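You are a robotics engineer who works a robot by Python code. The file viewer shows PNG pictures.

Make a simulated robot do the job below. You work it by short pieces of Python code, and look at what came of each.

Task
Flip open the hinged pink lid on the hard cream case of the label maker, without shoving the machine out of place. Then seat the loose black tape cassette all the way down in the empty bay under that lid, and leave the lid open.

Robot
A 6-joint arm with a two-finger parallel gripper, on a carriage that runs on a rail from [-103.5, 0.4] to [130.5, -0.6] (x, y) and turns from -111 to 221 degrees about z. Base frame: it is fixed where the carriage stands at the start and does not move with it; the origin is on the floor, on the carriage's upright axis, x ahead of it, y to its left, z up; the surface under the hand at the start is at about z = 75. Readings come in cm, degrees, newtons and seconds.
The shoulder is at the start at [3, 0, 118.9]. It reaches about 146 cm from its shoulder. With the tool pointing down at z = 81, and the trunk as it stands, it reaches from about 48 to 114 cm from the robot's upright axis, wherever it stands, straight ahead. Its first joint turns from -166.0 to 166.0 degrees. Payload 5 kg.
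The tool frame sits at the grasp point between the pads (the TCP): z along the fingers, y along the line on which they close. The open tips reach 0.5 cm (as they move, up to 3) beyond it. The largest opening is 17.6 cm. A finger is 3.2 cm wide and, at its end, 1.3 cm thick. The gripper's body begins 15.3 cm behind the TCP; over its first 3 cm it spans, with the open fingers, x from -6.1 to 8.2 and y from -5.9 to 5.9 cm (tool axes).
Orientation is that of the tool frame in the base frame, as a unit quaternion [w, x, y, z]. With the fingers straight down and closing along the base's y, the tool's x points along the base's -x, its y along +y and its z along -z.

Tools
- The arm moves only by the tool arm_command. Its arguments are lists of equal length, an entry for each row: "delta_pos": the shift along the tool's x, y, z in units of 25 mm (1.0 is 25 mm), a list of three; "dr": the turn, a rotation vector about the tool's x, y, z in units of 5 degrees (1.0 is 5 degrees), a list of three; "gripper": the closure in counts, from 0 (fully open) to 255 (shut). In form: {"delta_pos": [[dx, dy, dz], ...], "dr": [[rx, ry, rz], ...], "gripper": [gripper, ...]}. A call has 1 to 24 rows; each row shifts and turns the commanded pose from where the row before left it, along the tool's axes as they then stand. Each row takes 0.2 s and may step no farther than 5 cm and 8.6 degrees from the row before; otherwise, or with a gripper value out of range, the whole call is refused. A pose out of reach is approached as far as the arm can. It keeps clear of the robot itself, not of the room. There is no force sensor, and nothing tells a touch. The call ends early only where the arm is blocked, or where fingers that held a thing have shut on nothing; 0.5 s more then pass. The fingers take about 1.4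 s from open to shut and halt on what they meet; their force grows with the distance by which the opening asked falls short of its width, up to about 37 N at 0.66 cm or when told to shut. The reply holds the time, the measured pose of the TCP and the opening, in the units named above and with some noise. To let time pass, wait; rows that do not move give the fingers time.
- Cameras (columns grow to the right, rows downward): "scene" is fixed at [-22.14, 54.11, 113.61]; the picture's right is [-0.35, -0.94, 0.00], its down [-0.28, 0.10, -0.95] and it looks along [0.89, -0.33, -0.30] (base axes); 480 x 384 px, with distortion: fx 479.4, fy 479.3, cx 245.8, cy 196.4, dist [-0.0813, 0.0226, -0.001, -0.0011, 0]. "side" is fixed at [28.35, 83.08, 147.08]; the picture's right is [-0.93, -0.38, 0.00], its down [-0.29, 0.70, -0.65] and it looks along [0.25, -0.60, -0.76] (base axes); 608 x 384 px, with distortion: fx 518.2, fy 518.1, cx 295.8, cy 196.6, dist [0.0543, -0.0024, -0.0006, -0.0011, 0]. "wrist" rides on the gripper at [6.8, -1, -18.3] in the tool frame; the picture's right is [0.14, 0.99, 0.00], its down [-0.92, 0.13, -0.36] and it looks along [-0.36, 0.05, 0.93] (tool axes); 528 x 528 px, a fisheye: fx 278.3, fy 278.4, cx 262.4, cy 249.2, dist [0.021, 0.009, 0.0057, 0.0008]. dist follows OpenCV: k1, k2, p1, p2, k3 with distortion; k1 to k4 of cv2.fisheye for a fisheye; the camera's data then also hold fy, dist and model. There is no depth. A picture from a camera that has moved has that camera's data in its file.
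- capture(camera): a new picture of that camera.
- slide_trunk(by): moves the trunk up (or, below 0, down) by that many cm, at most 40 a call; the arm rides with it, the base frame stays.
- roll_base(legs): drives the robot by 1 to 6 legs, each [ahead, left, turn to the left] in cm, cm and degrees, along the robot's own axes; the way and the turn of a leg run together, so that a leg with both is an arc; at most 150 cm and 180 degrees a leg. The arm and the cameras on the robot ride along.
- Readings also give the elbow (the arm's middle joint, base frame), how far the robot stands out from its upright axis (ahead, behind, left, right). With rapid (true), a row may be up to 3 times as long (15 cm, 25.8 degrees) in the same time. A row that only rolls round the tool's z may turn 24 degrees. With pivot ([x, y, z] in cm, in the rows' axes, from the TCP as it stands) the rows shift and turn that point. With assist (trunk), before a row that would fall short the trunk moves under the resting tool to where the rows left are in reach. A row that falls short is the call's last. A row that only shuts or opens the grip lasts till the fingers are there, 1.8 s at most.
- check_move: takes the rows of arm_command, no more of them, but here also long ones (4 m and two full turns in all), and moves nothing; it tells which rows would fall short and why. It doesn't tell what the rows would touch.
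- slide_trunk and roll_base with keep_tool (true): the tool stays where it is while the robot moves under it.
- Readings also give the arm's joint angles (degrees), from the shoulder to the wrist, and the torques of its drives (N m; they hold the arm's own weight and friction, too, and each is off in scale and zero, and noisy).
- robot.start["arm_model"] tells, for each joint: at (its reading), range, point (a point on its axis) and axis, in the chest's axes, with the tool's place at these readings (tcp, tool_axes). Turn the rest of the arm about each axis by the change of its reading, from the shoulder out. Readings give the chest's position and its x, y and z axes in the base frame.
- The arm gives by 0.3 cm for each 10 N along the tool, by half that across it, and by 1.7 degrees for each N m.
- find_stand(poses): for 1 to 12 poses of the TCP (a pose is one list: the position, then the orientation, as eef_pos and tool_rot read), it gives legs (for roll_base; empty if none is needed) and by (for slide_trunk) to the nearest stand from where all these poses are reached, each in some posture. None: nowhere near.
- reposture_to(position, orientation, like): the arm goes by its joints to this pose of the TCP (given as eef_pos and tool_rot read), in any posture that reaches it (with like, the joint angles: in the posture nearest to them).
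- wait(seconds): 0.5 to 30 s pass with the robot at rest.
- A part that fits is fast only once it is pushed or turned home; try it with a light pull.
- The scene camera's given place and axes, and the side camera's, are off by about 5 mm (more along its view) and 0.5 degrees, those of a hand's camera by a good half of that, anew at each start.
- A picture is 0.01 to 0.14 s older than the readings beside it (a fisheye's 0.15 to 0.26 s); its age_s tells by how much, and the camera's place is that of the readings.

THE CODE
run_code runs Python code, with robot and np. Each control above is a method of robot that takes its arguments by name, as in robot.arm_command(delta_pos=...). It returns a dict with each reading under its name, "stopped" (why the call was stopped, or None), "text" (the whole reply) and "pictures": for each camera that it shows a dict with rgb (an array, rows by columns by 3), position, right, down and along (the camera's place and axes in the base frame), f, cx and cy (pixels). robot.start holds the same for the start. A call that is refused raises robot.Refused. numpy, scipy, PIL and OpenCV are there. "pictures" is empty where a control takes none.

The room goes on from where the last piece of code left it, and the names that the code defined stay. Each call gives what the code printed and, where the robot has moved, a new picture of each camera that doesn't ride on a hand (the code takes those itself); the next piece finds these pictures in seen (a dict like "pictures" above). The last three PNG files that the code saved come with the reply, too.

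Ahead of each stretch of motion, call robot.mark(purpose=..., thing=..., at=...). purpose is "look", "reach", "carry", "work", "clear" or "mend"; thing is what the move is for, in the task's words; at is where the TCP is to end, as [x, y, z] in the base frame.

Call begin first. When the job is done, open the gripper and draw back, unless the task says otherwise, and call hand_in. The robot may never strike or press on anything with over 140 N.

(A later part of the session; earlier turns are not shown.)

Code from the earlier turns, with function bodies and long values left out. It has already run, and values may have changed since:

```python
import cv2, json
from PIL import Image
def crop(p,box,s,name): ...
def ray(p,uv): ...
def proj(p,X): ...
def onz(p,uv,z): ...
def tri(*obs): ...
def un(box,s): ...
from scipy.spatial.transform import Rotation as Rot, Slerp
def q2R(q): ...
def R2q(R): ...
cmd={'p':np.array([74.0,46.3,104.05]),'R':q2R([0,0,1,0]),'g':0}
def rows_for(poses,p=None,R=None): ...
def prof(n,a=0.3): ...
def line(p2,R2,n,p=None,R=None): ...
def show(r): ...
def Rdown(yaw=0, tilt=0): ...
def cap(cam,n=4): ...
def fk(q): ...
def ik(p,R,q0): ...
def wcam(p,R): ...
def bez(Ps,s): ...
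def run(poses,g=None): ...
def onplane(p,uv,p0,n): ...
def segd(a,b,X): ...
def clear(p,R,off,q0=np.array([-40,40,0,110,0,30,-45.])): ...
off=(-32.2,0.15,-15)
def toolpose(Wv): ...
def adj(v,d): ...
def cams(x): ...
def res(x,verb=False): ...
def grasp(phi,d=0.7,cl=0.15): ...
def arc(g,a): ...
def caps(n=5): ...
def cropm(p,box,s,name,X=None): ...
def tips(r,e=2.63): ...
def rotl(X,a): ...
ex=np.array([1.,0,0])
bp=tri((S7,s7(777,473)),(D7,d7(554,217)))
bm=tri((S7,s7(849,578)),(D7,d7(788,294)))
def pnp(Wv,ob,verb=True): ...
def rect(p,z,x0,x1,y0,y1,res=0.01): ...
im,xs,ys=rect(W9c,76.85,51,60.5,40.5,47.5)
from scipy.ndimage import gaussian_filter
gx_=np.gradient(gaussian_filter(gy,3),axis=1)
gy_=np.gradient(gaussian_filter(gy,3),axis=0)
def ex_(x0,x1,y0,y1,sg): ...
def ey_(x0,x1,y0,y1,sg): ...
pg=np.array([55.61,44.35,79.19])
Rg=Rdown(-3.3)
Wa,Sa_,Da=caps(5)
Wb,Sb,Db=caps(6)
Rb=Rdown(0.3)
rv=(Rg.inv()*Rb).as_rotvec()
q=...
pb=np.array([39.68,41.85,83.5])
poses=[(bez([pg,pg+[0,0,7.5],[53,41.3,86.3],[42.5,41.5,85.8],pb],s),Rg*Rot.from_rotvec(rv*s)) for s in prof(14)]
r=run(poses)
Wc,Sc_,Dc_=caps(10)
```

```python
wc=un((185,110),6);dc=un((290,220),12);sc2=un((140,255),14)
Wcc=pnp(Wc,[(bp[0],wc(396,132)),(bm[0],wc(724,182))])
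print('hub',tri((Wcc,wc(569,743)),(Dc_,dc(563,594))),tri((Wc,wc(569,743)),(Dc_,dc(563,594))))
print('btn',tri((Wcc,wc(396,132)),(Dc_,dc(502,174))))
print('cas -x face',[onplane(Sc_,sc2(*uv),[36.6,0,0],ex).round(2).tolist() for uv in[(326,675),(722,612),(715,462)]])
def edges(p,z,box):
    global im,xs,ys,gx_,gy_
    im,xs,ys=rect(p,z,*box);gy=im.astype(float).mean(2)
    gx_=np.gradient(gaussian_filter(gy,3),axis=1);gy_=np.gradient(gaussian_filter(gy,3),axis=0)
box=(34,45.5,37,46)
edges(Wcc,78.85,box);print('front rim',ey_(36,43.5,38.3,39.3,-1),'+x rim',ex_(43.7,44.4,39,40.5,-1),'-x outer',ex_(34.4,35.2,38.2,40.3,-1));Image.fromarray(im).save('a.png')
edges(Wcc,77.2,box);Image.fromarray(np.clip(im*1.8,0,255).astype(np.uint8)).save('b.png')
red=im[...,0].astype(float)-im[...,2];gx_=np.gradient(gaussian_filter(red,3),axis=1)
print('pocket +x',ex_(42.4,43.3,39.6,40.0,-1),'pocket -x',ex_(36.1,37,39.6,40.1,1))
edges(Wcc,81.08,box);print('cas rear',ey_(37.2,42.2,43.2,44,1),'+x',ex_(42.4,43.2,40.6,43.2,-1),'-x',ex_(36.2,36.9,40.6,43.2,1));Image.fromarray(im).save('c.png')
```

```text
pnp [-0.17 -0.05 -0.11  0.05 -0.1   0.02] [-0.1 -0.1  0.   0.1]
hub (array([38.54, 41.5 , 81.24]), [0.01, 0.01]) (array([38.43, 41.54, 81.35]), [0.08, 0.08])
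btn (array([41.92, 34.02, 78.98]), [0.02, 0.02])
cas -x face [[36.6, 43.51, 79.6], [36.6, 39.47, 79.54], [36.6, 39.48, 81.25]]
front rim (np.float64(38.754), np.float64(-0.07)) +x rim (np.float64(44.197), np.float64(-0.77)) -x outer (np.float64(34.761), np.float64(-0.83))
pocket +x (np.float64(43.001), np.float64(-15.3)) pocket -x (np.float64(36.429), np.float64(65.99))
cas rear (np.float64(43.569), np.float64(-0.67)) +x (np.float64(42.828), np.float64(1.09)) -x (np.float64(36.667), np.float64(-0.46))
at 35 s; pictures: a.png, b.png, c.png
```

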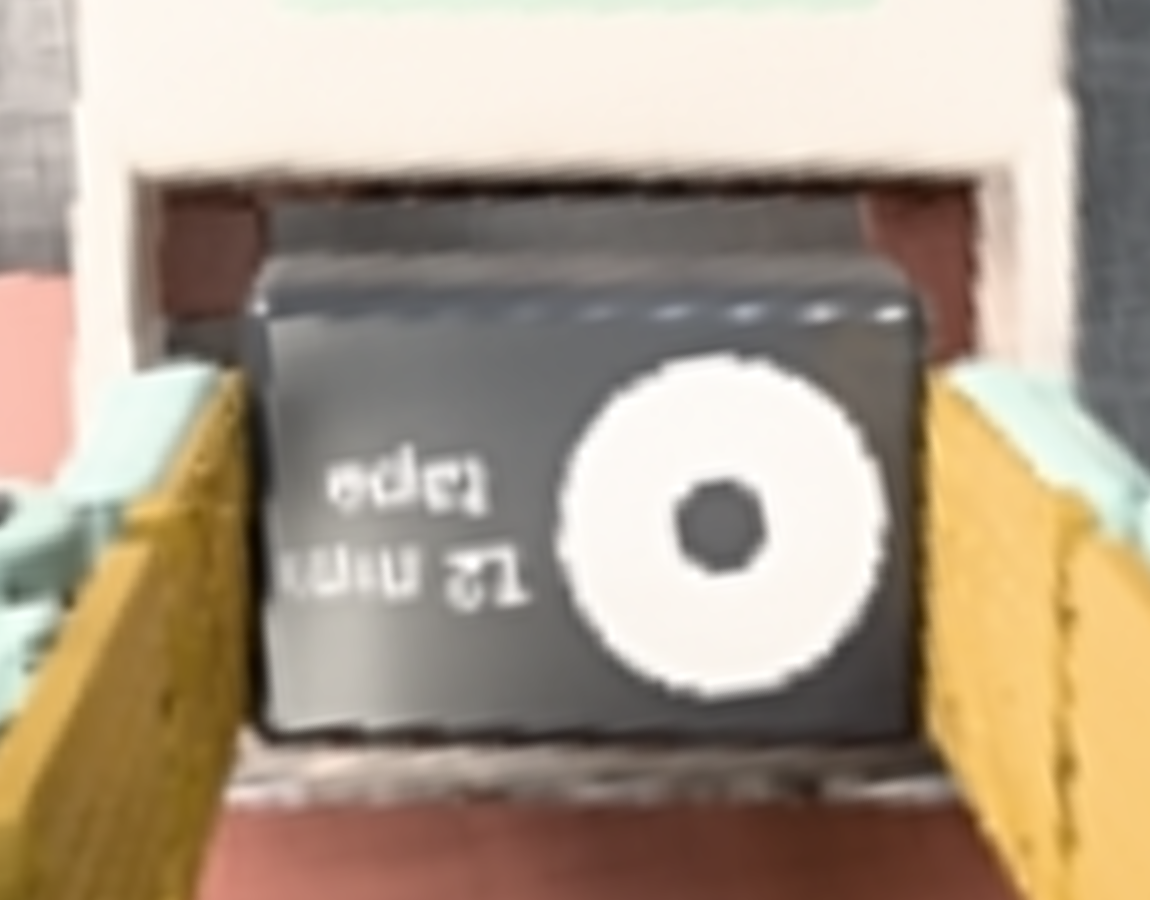

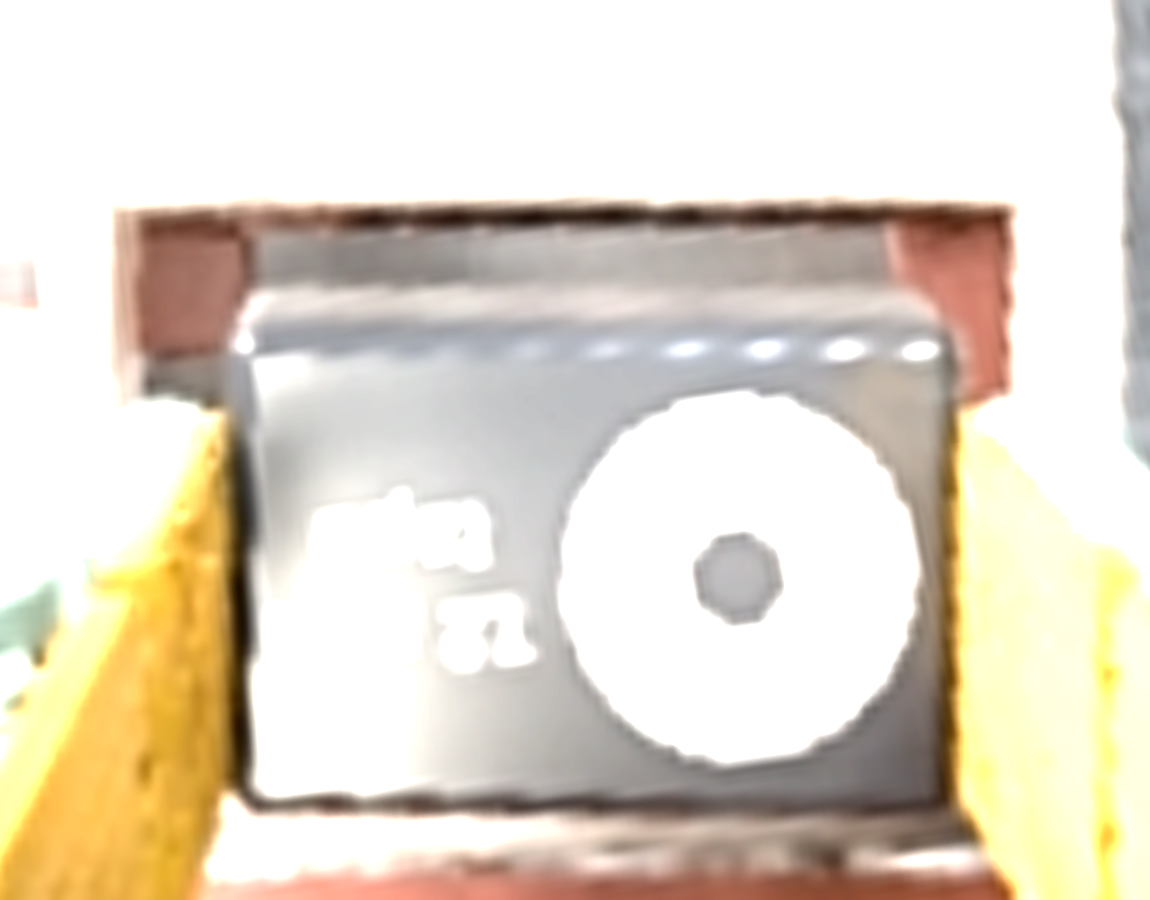

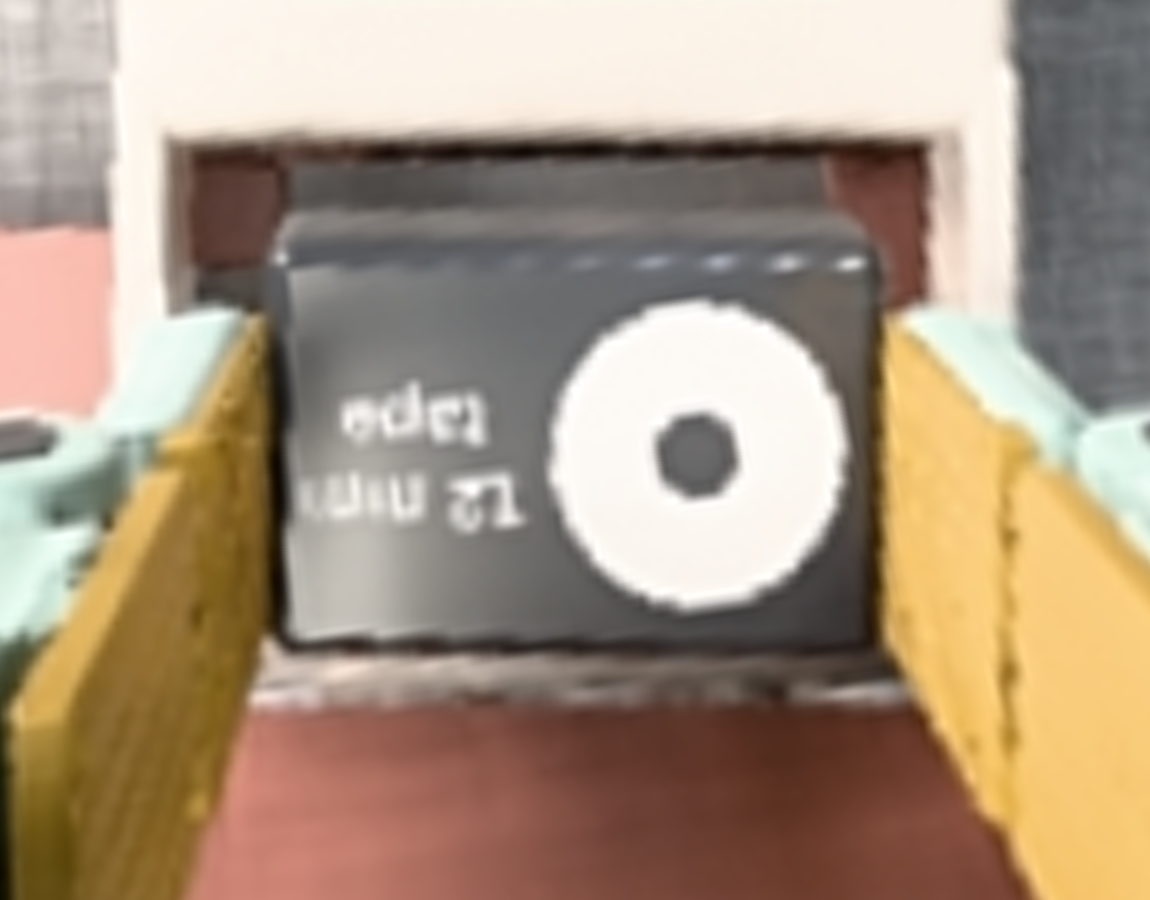

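```python
pb2=pb+[0.03,-0.02,-1.85];Rb=Rdown(0.55)
r=run(line(pb2,Rb,5))
Wd,Sd,Dd=caps(10)
cropm(Wd,(185,100,355,290),6,'a.png');cropm(Dd,(290,220,380,305),12,'b.png');cropm(Sd,(140,255,220,325),14,'c.png')
```

```text
{'stopped': None, 'clock': 36.5, 'eef_pos': [39.53, 41.77, 81.65], 'tool_rot': [-0.001, 0.71, -0.704, -0.002], 'gripper_width': 6.18, 'joint angles': [-31.2, 42.8, 0.0, 98.0, 0.3, 39.2, -59.8], 'joint torques': [-0.77, -71.12, 1.33, -18.31, 0.27, 0.21, -0.76]}
cmd [39.71 41.83 81.65] err [-0.18 -0.06  0.  ] rot err [ 0.24  0.08 -0.06]
at 36 s; pictures: scene, side, a.png, b.png, c.png
```

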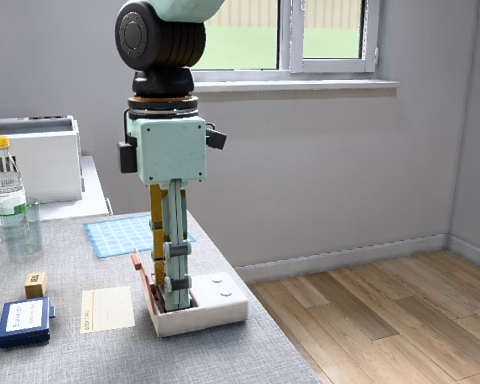

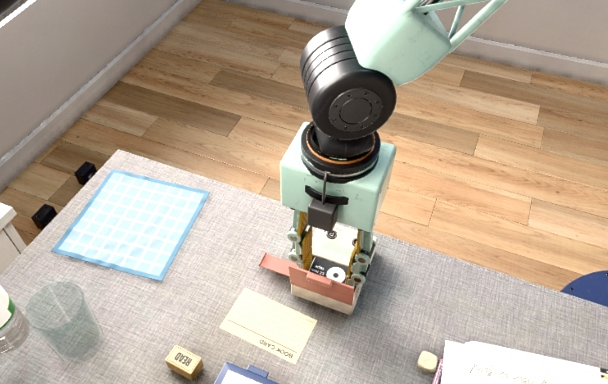

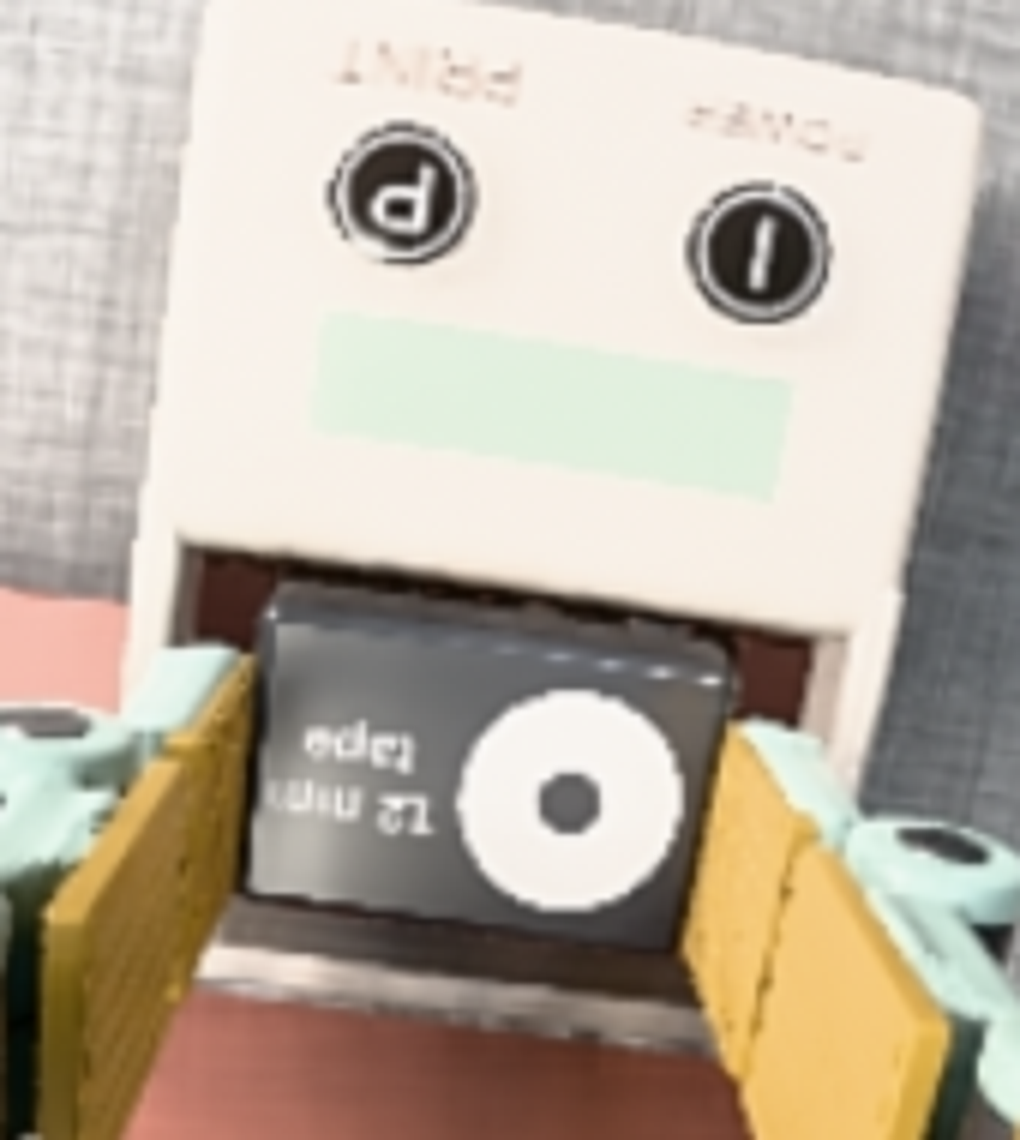

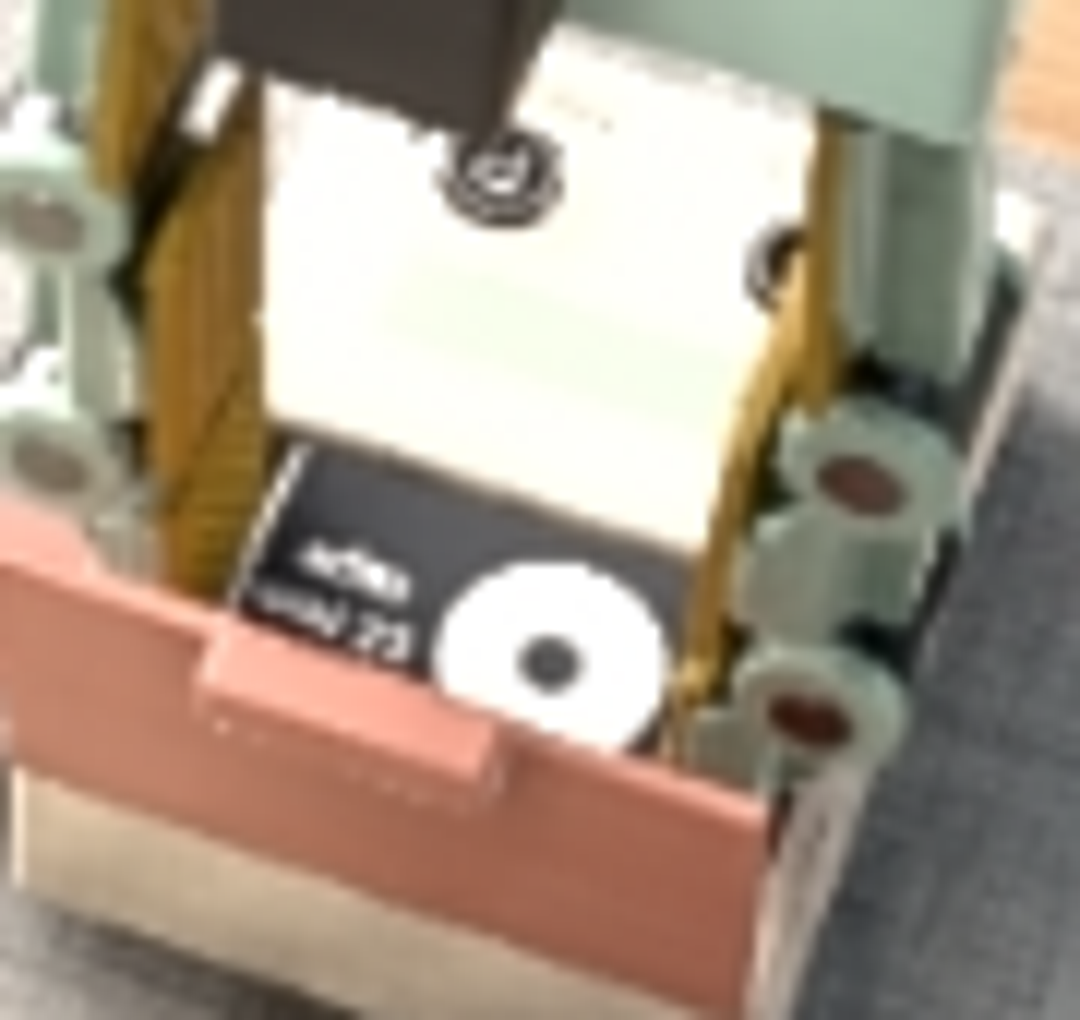

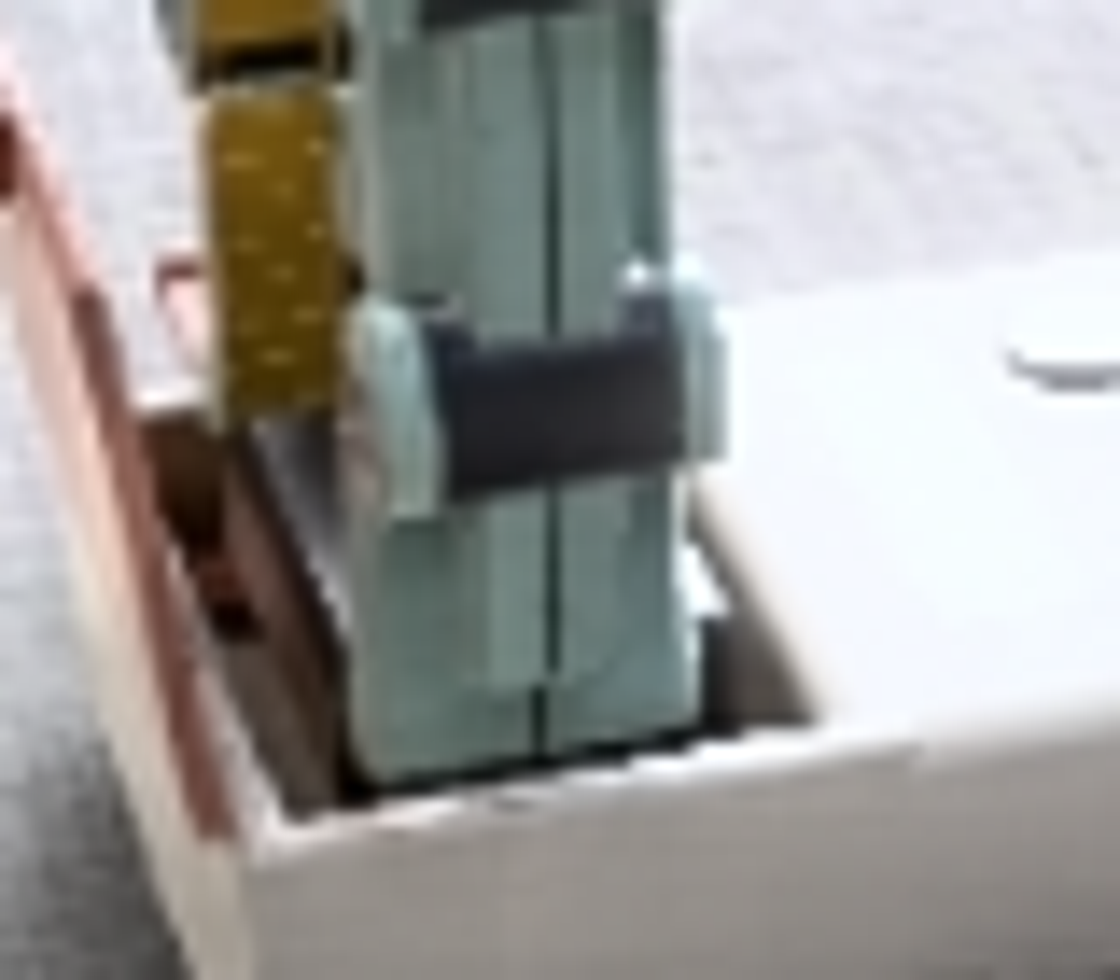

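```python
wd=un((185,100),6)
Wdc=pnp(Wd,[(bp[0],wd(402,194)),(bm[0],wd(760,253))])
print('hub',tri((Wdc,wd(569,803)),(Dd,dc(549,663))))
edges(Wdc,78.85,box);print('front rim',ey_(36,43.5,38.3,39.3,-1),'+x rim',ex_(43.7,44.4,39,39.9,-1),'-x outer',ex_(34.4,35.2,38.2,40.3,-1),'rear rim',ey_(37,42.5,43.9,44.5,1));Image.fromarray(im).save('a.png')
edges(Wdc,79.38,box);print('cas rear',ey_(37.2,42.2,43.0,43.6,-1),'+x',ex_(42.4,43.2,40.6,43.0,-1),'-x',ex_(36.2,36.9,40.6,43.0,1));Image.fromarray(im).save('c.png')
```

```text
pnp [-0.11 -0.26 -0.14  0.12 -0.07  0.03] [-0.  -0.1  0.   0.1]
hub (array([38.66, 41.35, 79.36]), [0.02, 0.02])
front rim (np.float64(38.737), np.float64(0.23)) +x rim (np.float64(44.151), np.float64(-0.67)) -x outer (np.float64(34.761), np.float64(-1.25)) rear rim (np.float64(44.25), np.float64(0.34))
cas rear (np.float64(43.178), np.float64(-0.07)) +x (np.float64(42.911), np.float64(1.36)) -x (np.float64(36.83), np.float64(-0.01))
at 36 s; pictures: a.png, c.png
```

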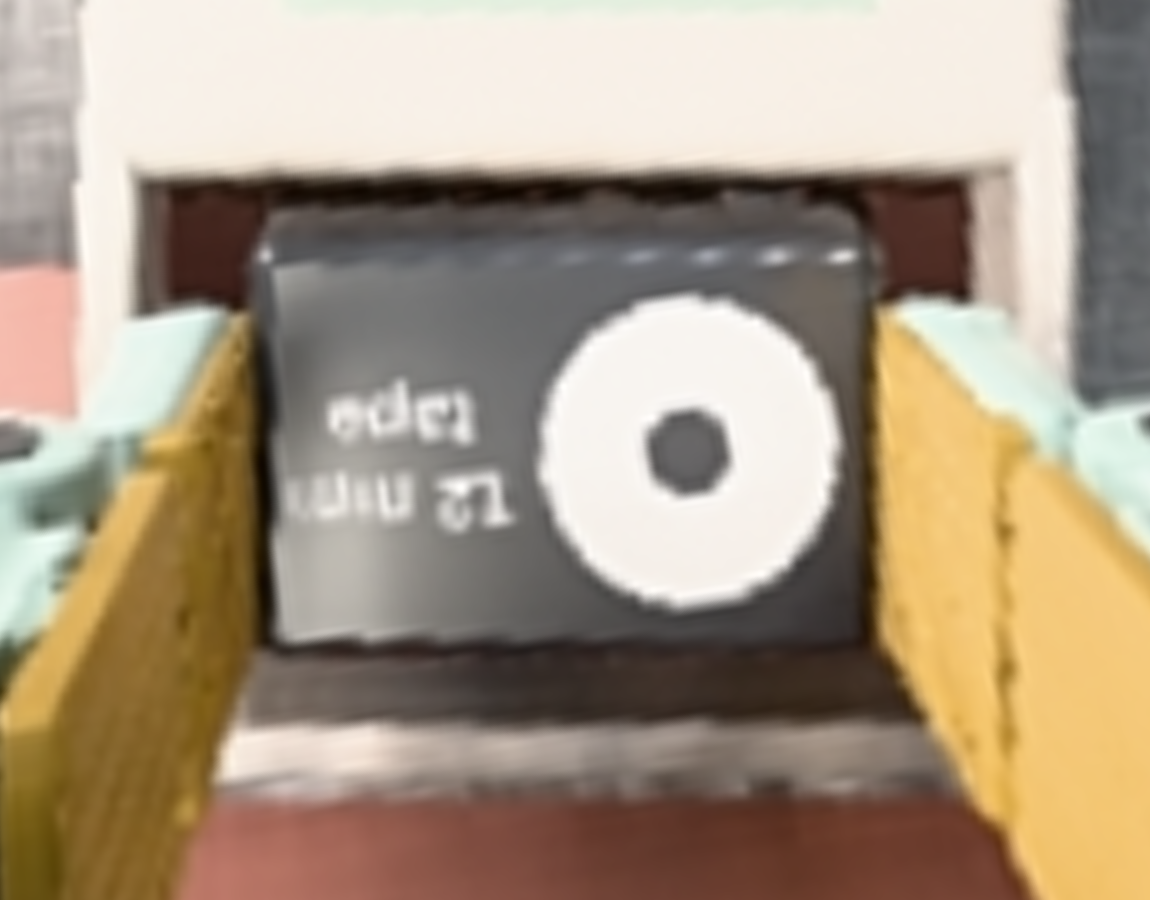

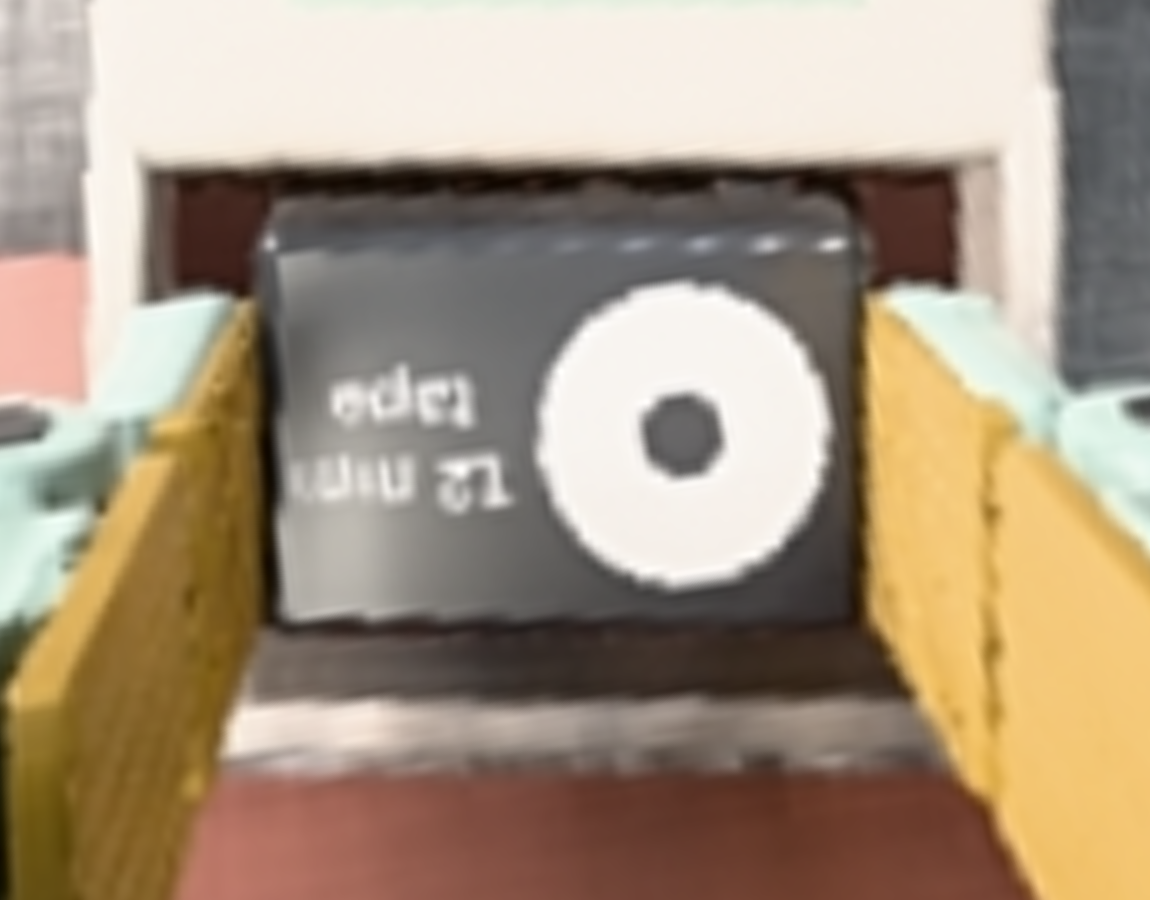

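```python
p_=cmd['p'].copy()
r=run([(p_+d,Rb) for d in np.array([[-.08,.11,-.03],[-.11,.15,-.15],[-.11,.15,-.3],[-.11,.15,-.45],[-.11,.15,-.55]])])
def blob(p,uv,rad,dark=True):
    g=p['rgb'].astype(float).mean(2);c=np.array(uv,float);Y,X=np.mgrid[:g.shape[0],:g.shape[1]]
    for i in range(12):
        m=(X-c[0])**2+(Y-c[1])**2<rad**2;lo,hi=g[m].min(),np.percentile(g[m],90);w=np.clip((hi-g[m])/(hi-lo)-.25,0,.4)
        c=np.array([(w*X[m]).sum(),(w*Y[m]).sum()])/w.sum()
    return c
def status():
    global We,Se,De,Wec
    We,Se,De=caps(8)
    Wec=pnp(We,[(b[0],blob(We,proj(We,b[0])[0],17)) for b in(bp,bm)])
status()
print('hub',tri((Wec,blob(We,wd(569,803),10)),(De,blob(De,dc(545,685),4))))
cropm(We,(185,100,355,290),6,'a.png');cropm(De,(290,220,380,305),12,'b.png');cropm(Se,(140,255,220,325),14,'c.png')
```

```text
{'stopped': None, 'clock': 37.8, 'eef_pos': [39.49, 41.85, 81.11], 'tool_rot': [0.0, 0.71, -0.704, -0.002], 'gripper_width': 6.18, 'joint angles': [-31.3, 43.1, 0.0, 98.1, 0.3, 38.8, -59.7], 'joint torques': [-2.9, -71.31, 0.01, -17.58, 0.19, 0.51, -0.94]}
cmd [39.6  41.98 81.1 ] err [-0.11 -0.13  0.01] rot err [ 0.16  0.16 -0.06]
pnp [-0.32 -0.14 -0.22  0.1  -0.06 -0.1 ] [-0.1  0.1  0.1 -0.1]
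hub (array([38.58, 41.69, 78.26]), [0.05, 0.05])
at 38 s; pictures: scene, side, a.png, b.png, c.png
```

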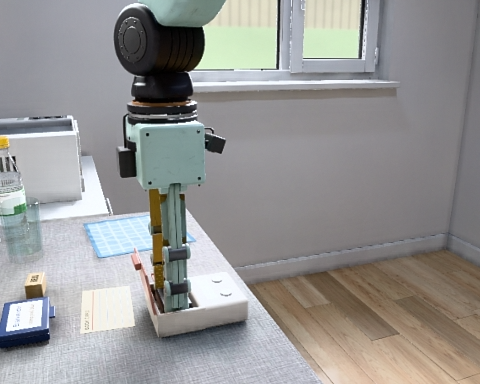

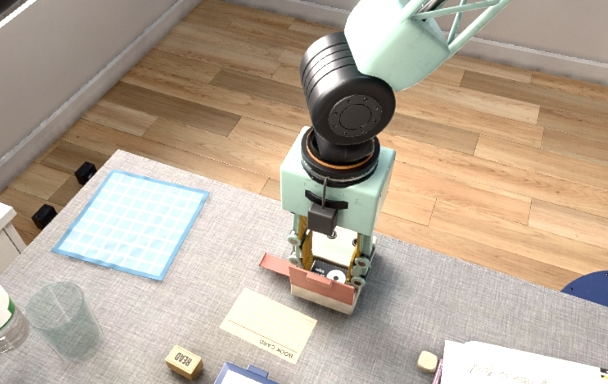

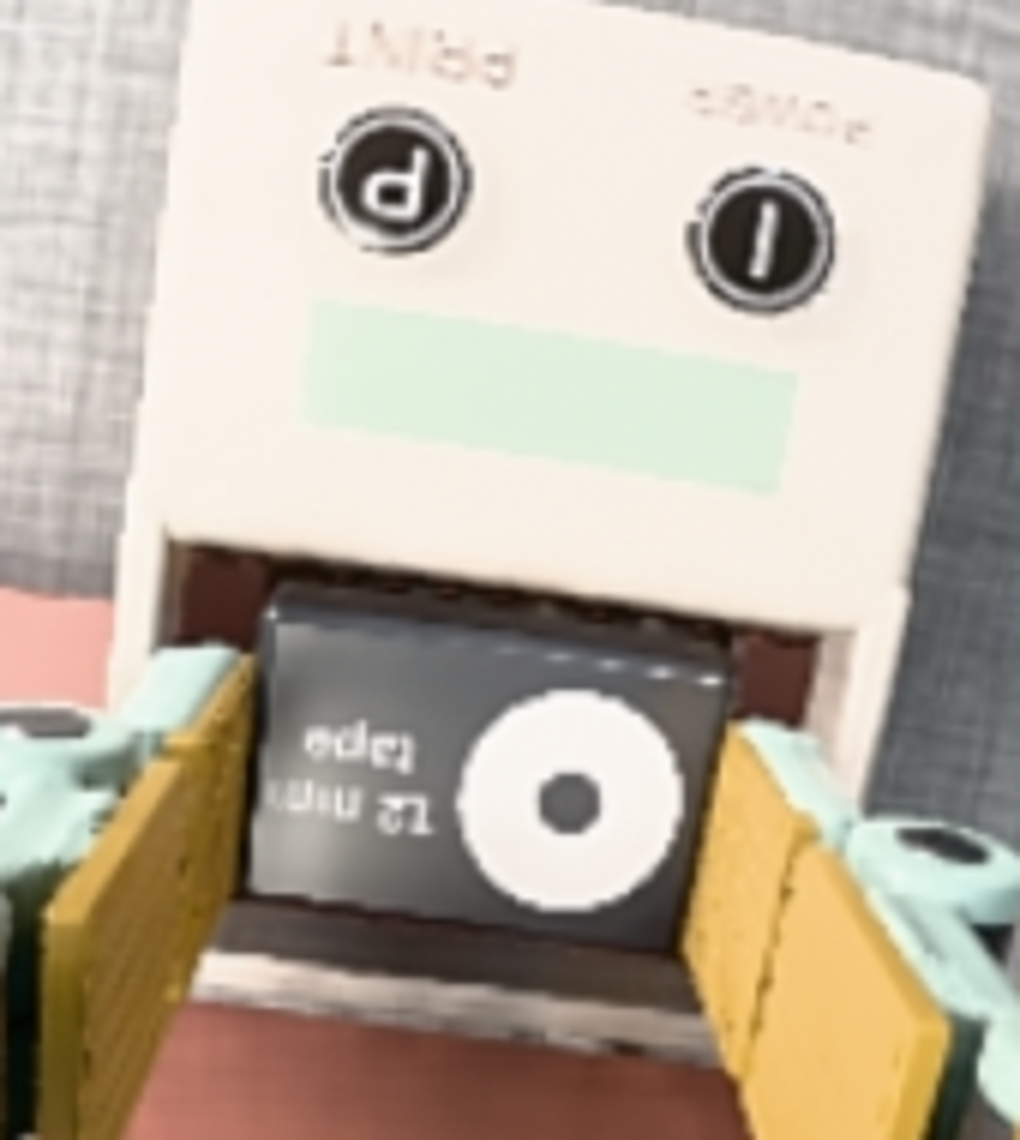

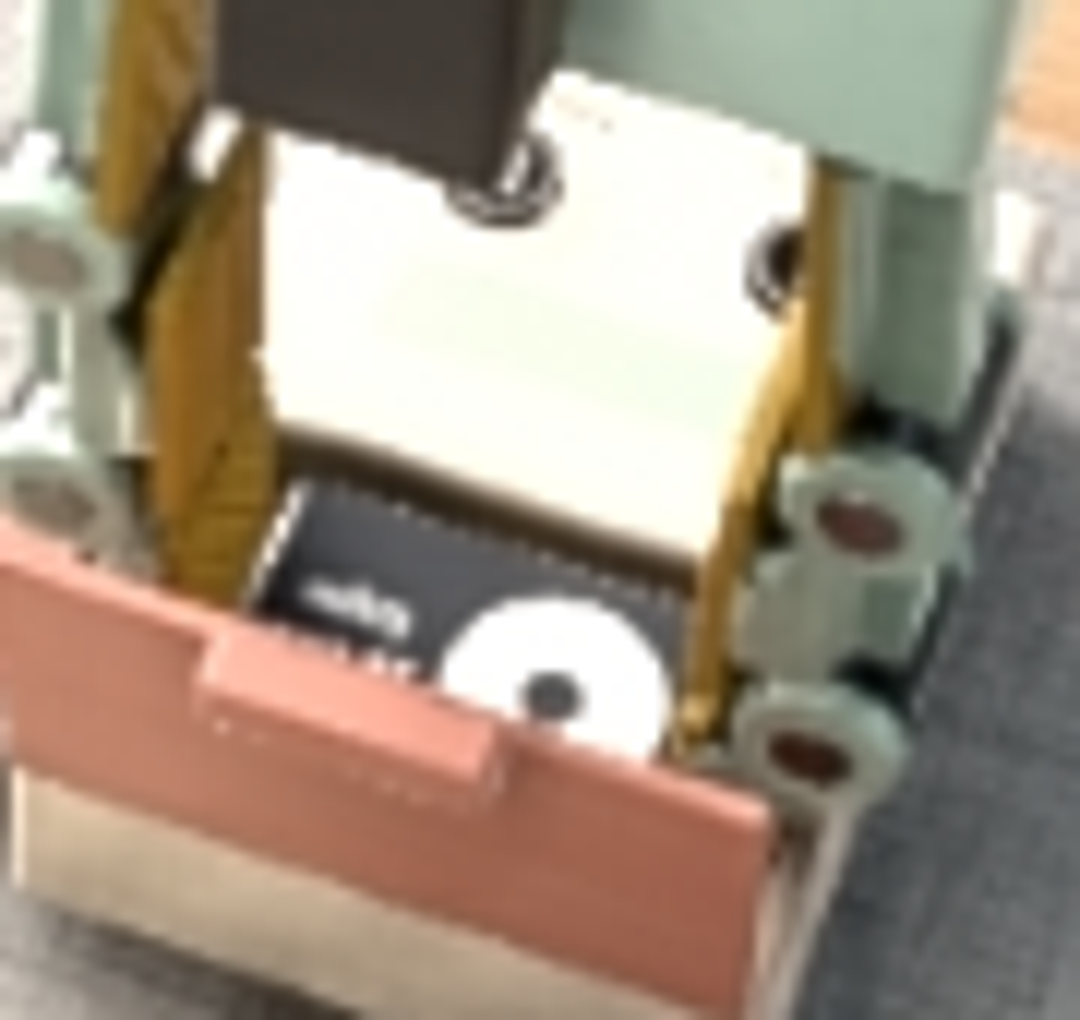

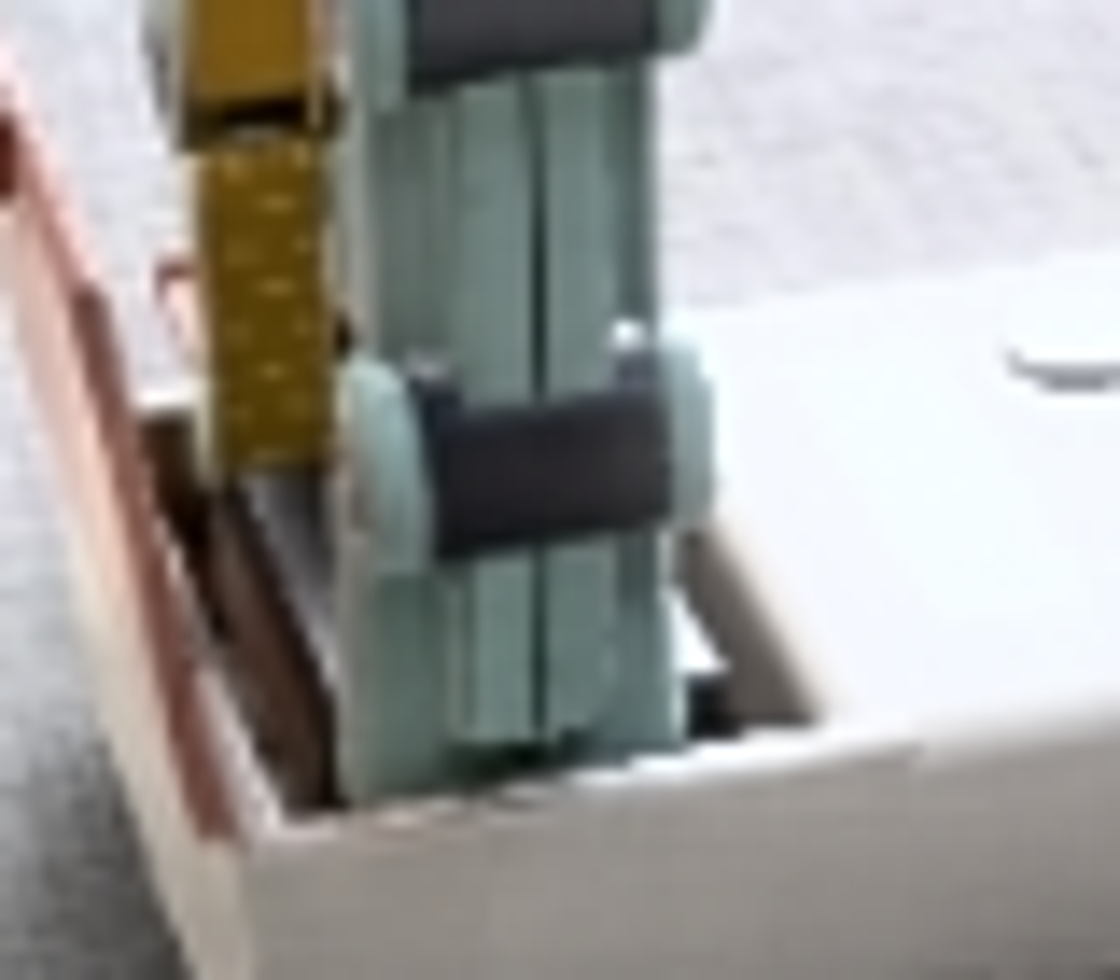

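```python
Wec=pnp(We,[(bp[0],wd(395,181)),(bm[0],wd(762,241))]);print('hub before',tri((Wec,wd(569,803)),(De,dc(551,695))))
Se0,We0=Se,We
p_=cmd['p'].copy()
robot.mark(purpose='work',thing='black tape cassette',at=(p_+[0,0,-.6]).round(2).tolist())
r=run([(p_+[0,0,d],Rb) for d in(-.15,-.32,-.48,-.6)])
status()
cropm(We,(185,100,355,290),6,'a.png');cropm(De,(290,220,380,305),12,'b.png');cropm(Se,(140,255,220,325),14,'c.png')
def shift(a,b,box):
    A_=a['rgb'].astype(np.float32).mean(2);B_=b['rgb'].astype(np.float32).mean(2)
    T=cv2.resize(A_[box[1]:box[3],box[0]:box[2]],None,fx=10,fy=10,interpolation=cv2.INTER_CUBIC);I=cv2.resize(B_[box[1]-8:box[3]+8,box[0]-8:box[2]+8],None,fx=10,fy=10,interpolation=cv2.INTER_CUBIC)
    m=cv2.minMaxLoc(cv2.matchTemplate(I,T,cv2.TM_CCOEFF_NORMED));return (np.array(m[3])-80)/10,round(m[1],3)
print(shift(Sd,Se0,(165,236,190,294)),shift(Se0,Se,(165,240,190,298)))
```

```text
pnp [-0.29 -0.15 -0.19  0.1  -0.13  0.04] [-0.1 -0.2  0.   0.2]
hub before (array([38.57, 41.47, 78.84]), [0.03, 0.03])
{'stopped': None, 'clock': 38.8, 'eef_pos': [39.51, 42.07, 80.61], 'tool_rot': [-0.001, 0.711, -0.703, -0.001], 'gripper_width': 6.18, 'joint angles': [-31.3, 43.4, 0.0, 98.3, 0.2, 38.2, -59.6], 'joint torques': [-0.62, -67.41, 1.8, -14.88, 0.24, 0.65, -0.93]}
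cmd [39.6  41.98 80.5 ] err [-0.09  0.09  0.11] rot err [0.16 0.   0.1 ]
pnp [-0.09 -0.11 -0.28  0.09  0.01 -0.11] [-0.1  0.1  0.1 -0.2]
(array([-0.9,  4.3]), 0.974) (array([0.1, 3.2]), 0.981)
at 39 s; pictures: scene, side, a.png, b.png, c.png
```

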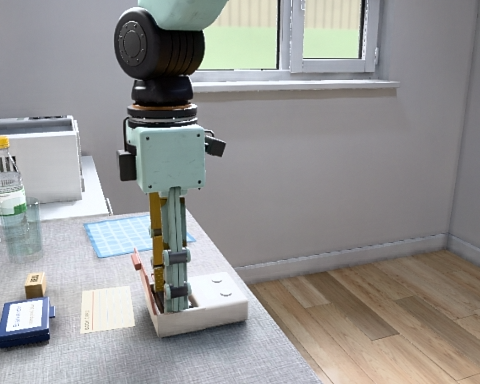

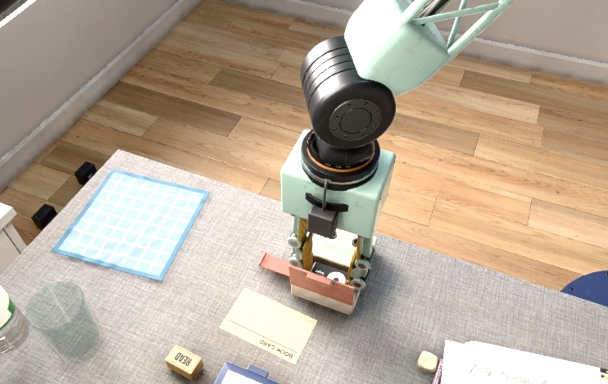

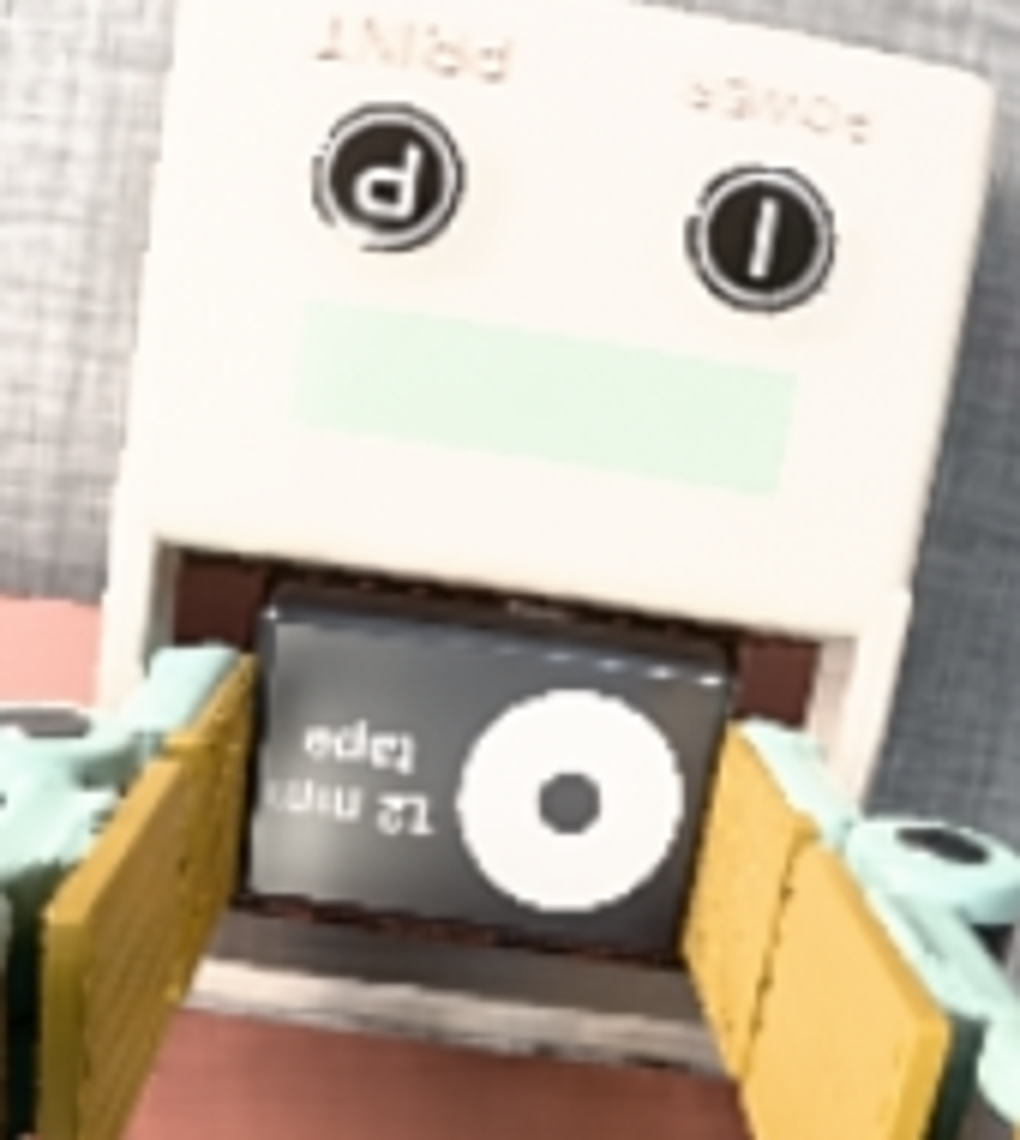

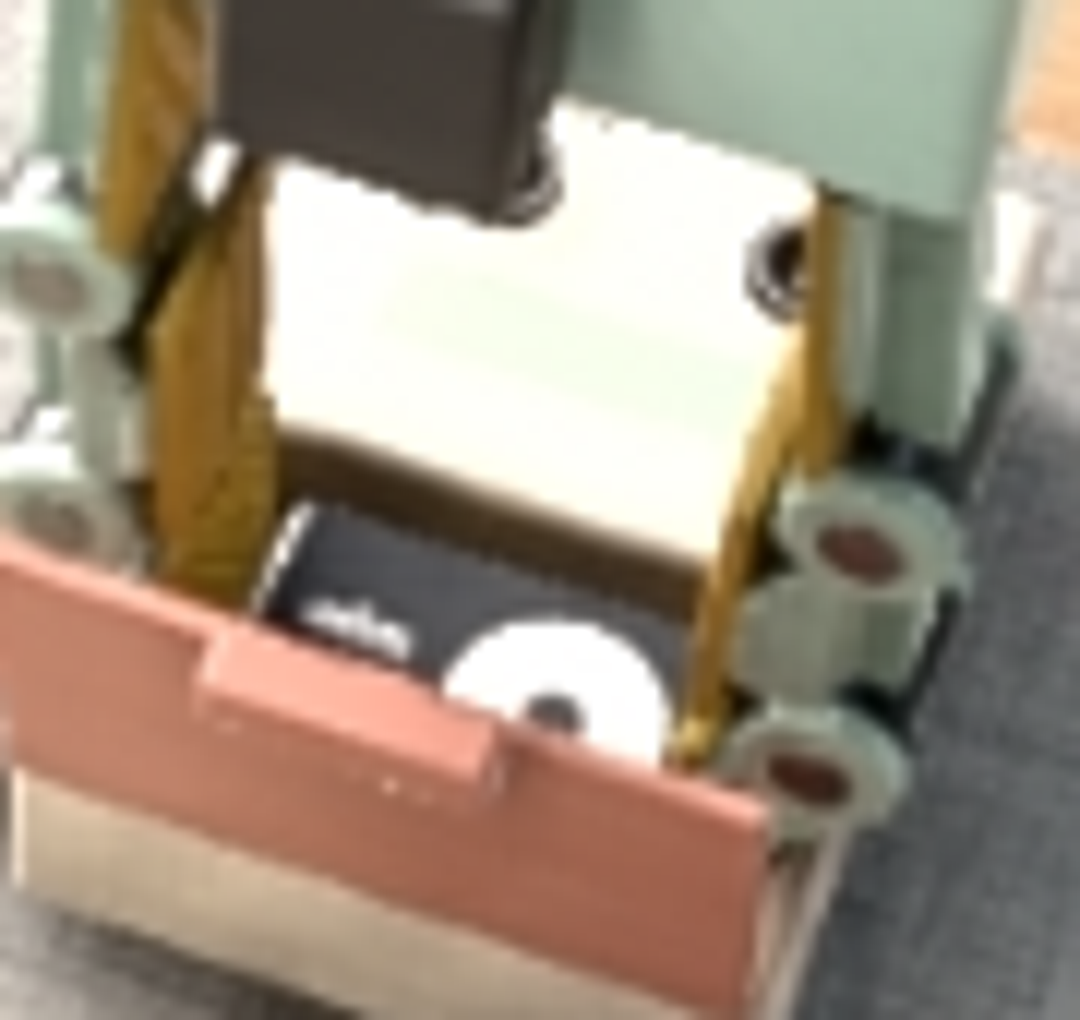

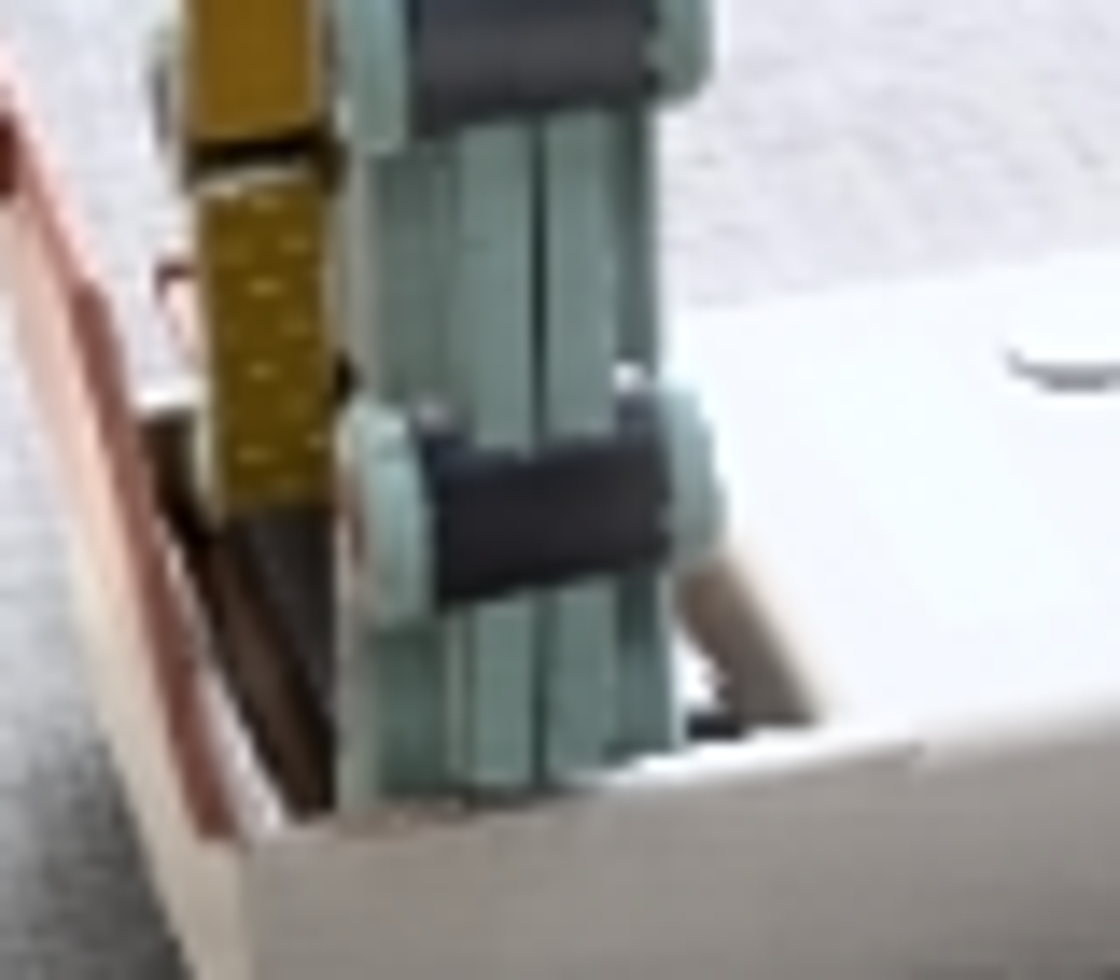

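```python
Se1,We1,De1=Se,We,De
p_=cmd['p'].copy()
r=run([(p_+[0,0,d],Rb) for d in(-.15,-.3,-.4)])
status()
print(shift(Se1,Se,(165,243,190,301)),'cassette in hand',shift(We1,We,(235,212,298,250)),'case in hand cam',shift(We1,We,(235,115,330,155)),'side cas',shift(De1,De,(315,264,345,274)))
cropm(We,(185,100,355,290),6,'a.png');cropm(De,(290,220,380,305),12,'b.png')
```

```text
{'stopped': None, 'clock': 39.6, 'eef_pos': [39.51, 42.07, 80.6], 'tool_rot': [-0.001, 0.711, -0.703, -0.001], 'gripper_width': 6.18, 'joint angles': [-31.3, 43.4, 0.0, 98.3, 0.3, 38.3, -59.6], 'joint torques': [-1.39, -62.26, 0.89, -12.74, 0.14, -0.04, -0.96]}
cmd [39.6  41.98 80.1 ] err [-0.09  0.09  0.5 ] rot err [0.16 0.   0.1 ]
pnp [-0.09 -0.13 -0.21  0.09 -0.01 -0.08] [-0.1  0.1  0.1 -0.1]
(array([0. , 0.2]), 0.992) cassette in hand (array([0., 0.]), 0.999) case in hand cam (array([ 0.1, -0.1]), 0.991) side cas (array([0.1, 0.1]), 0.995)
at 40 s; pictures: scene, side, a.png, b.png
```

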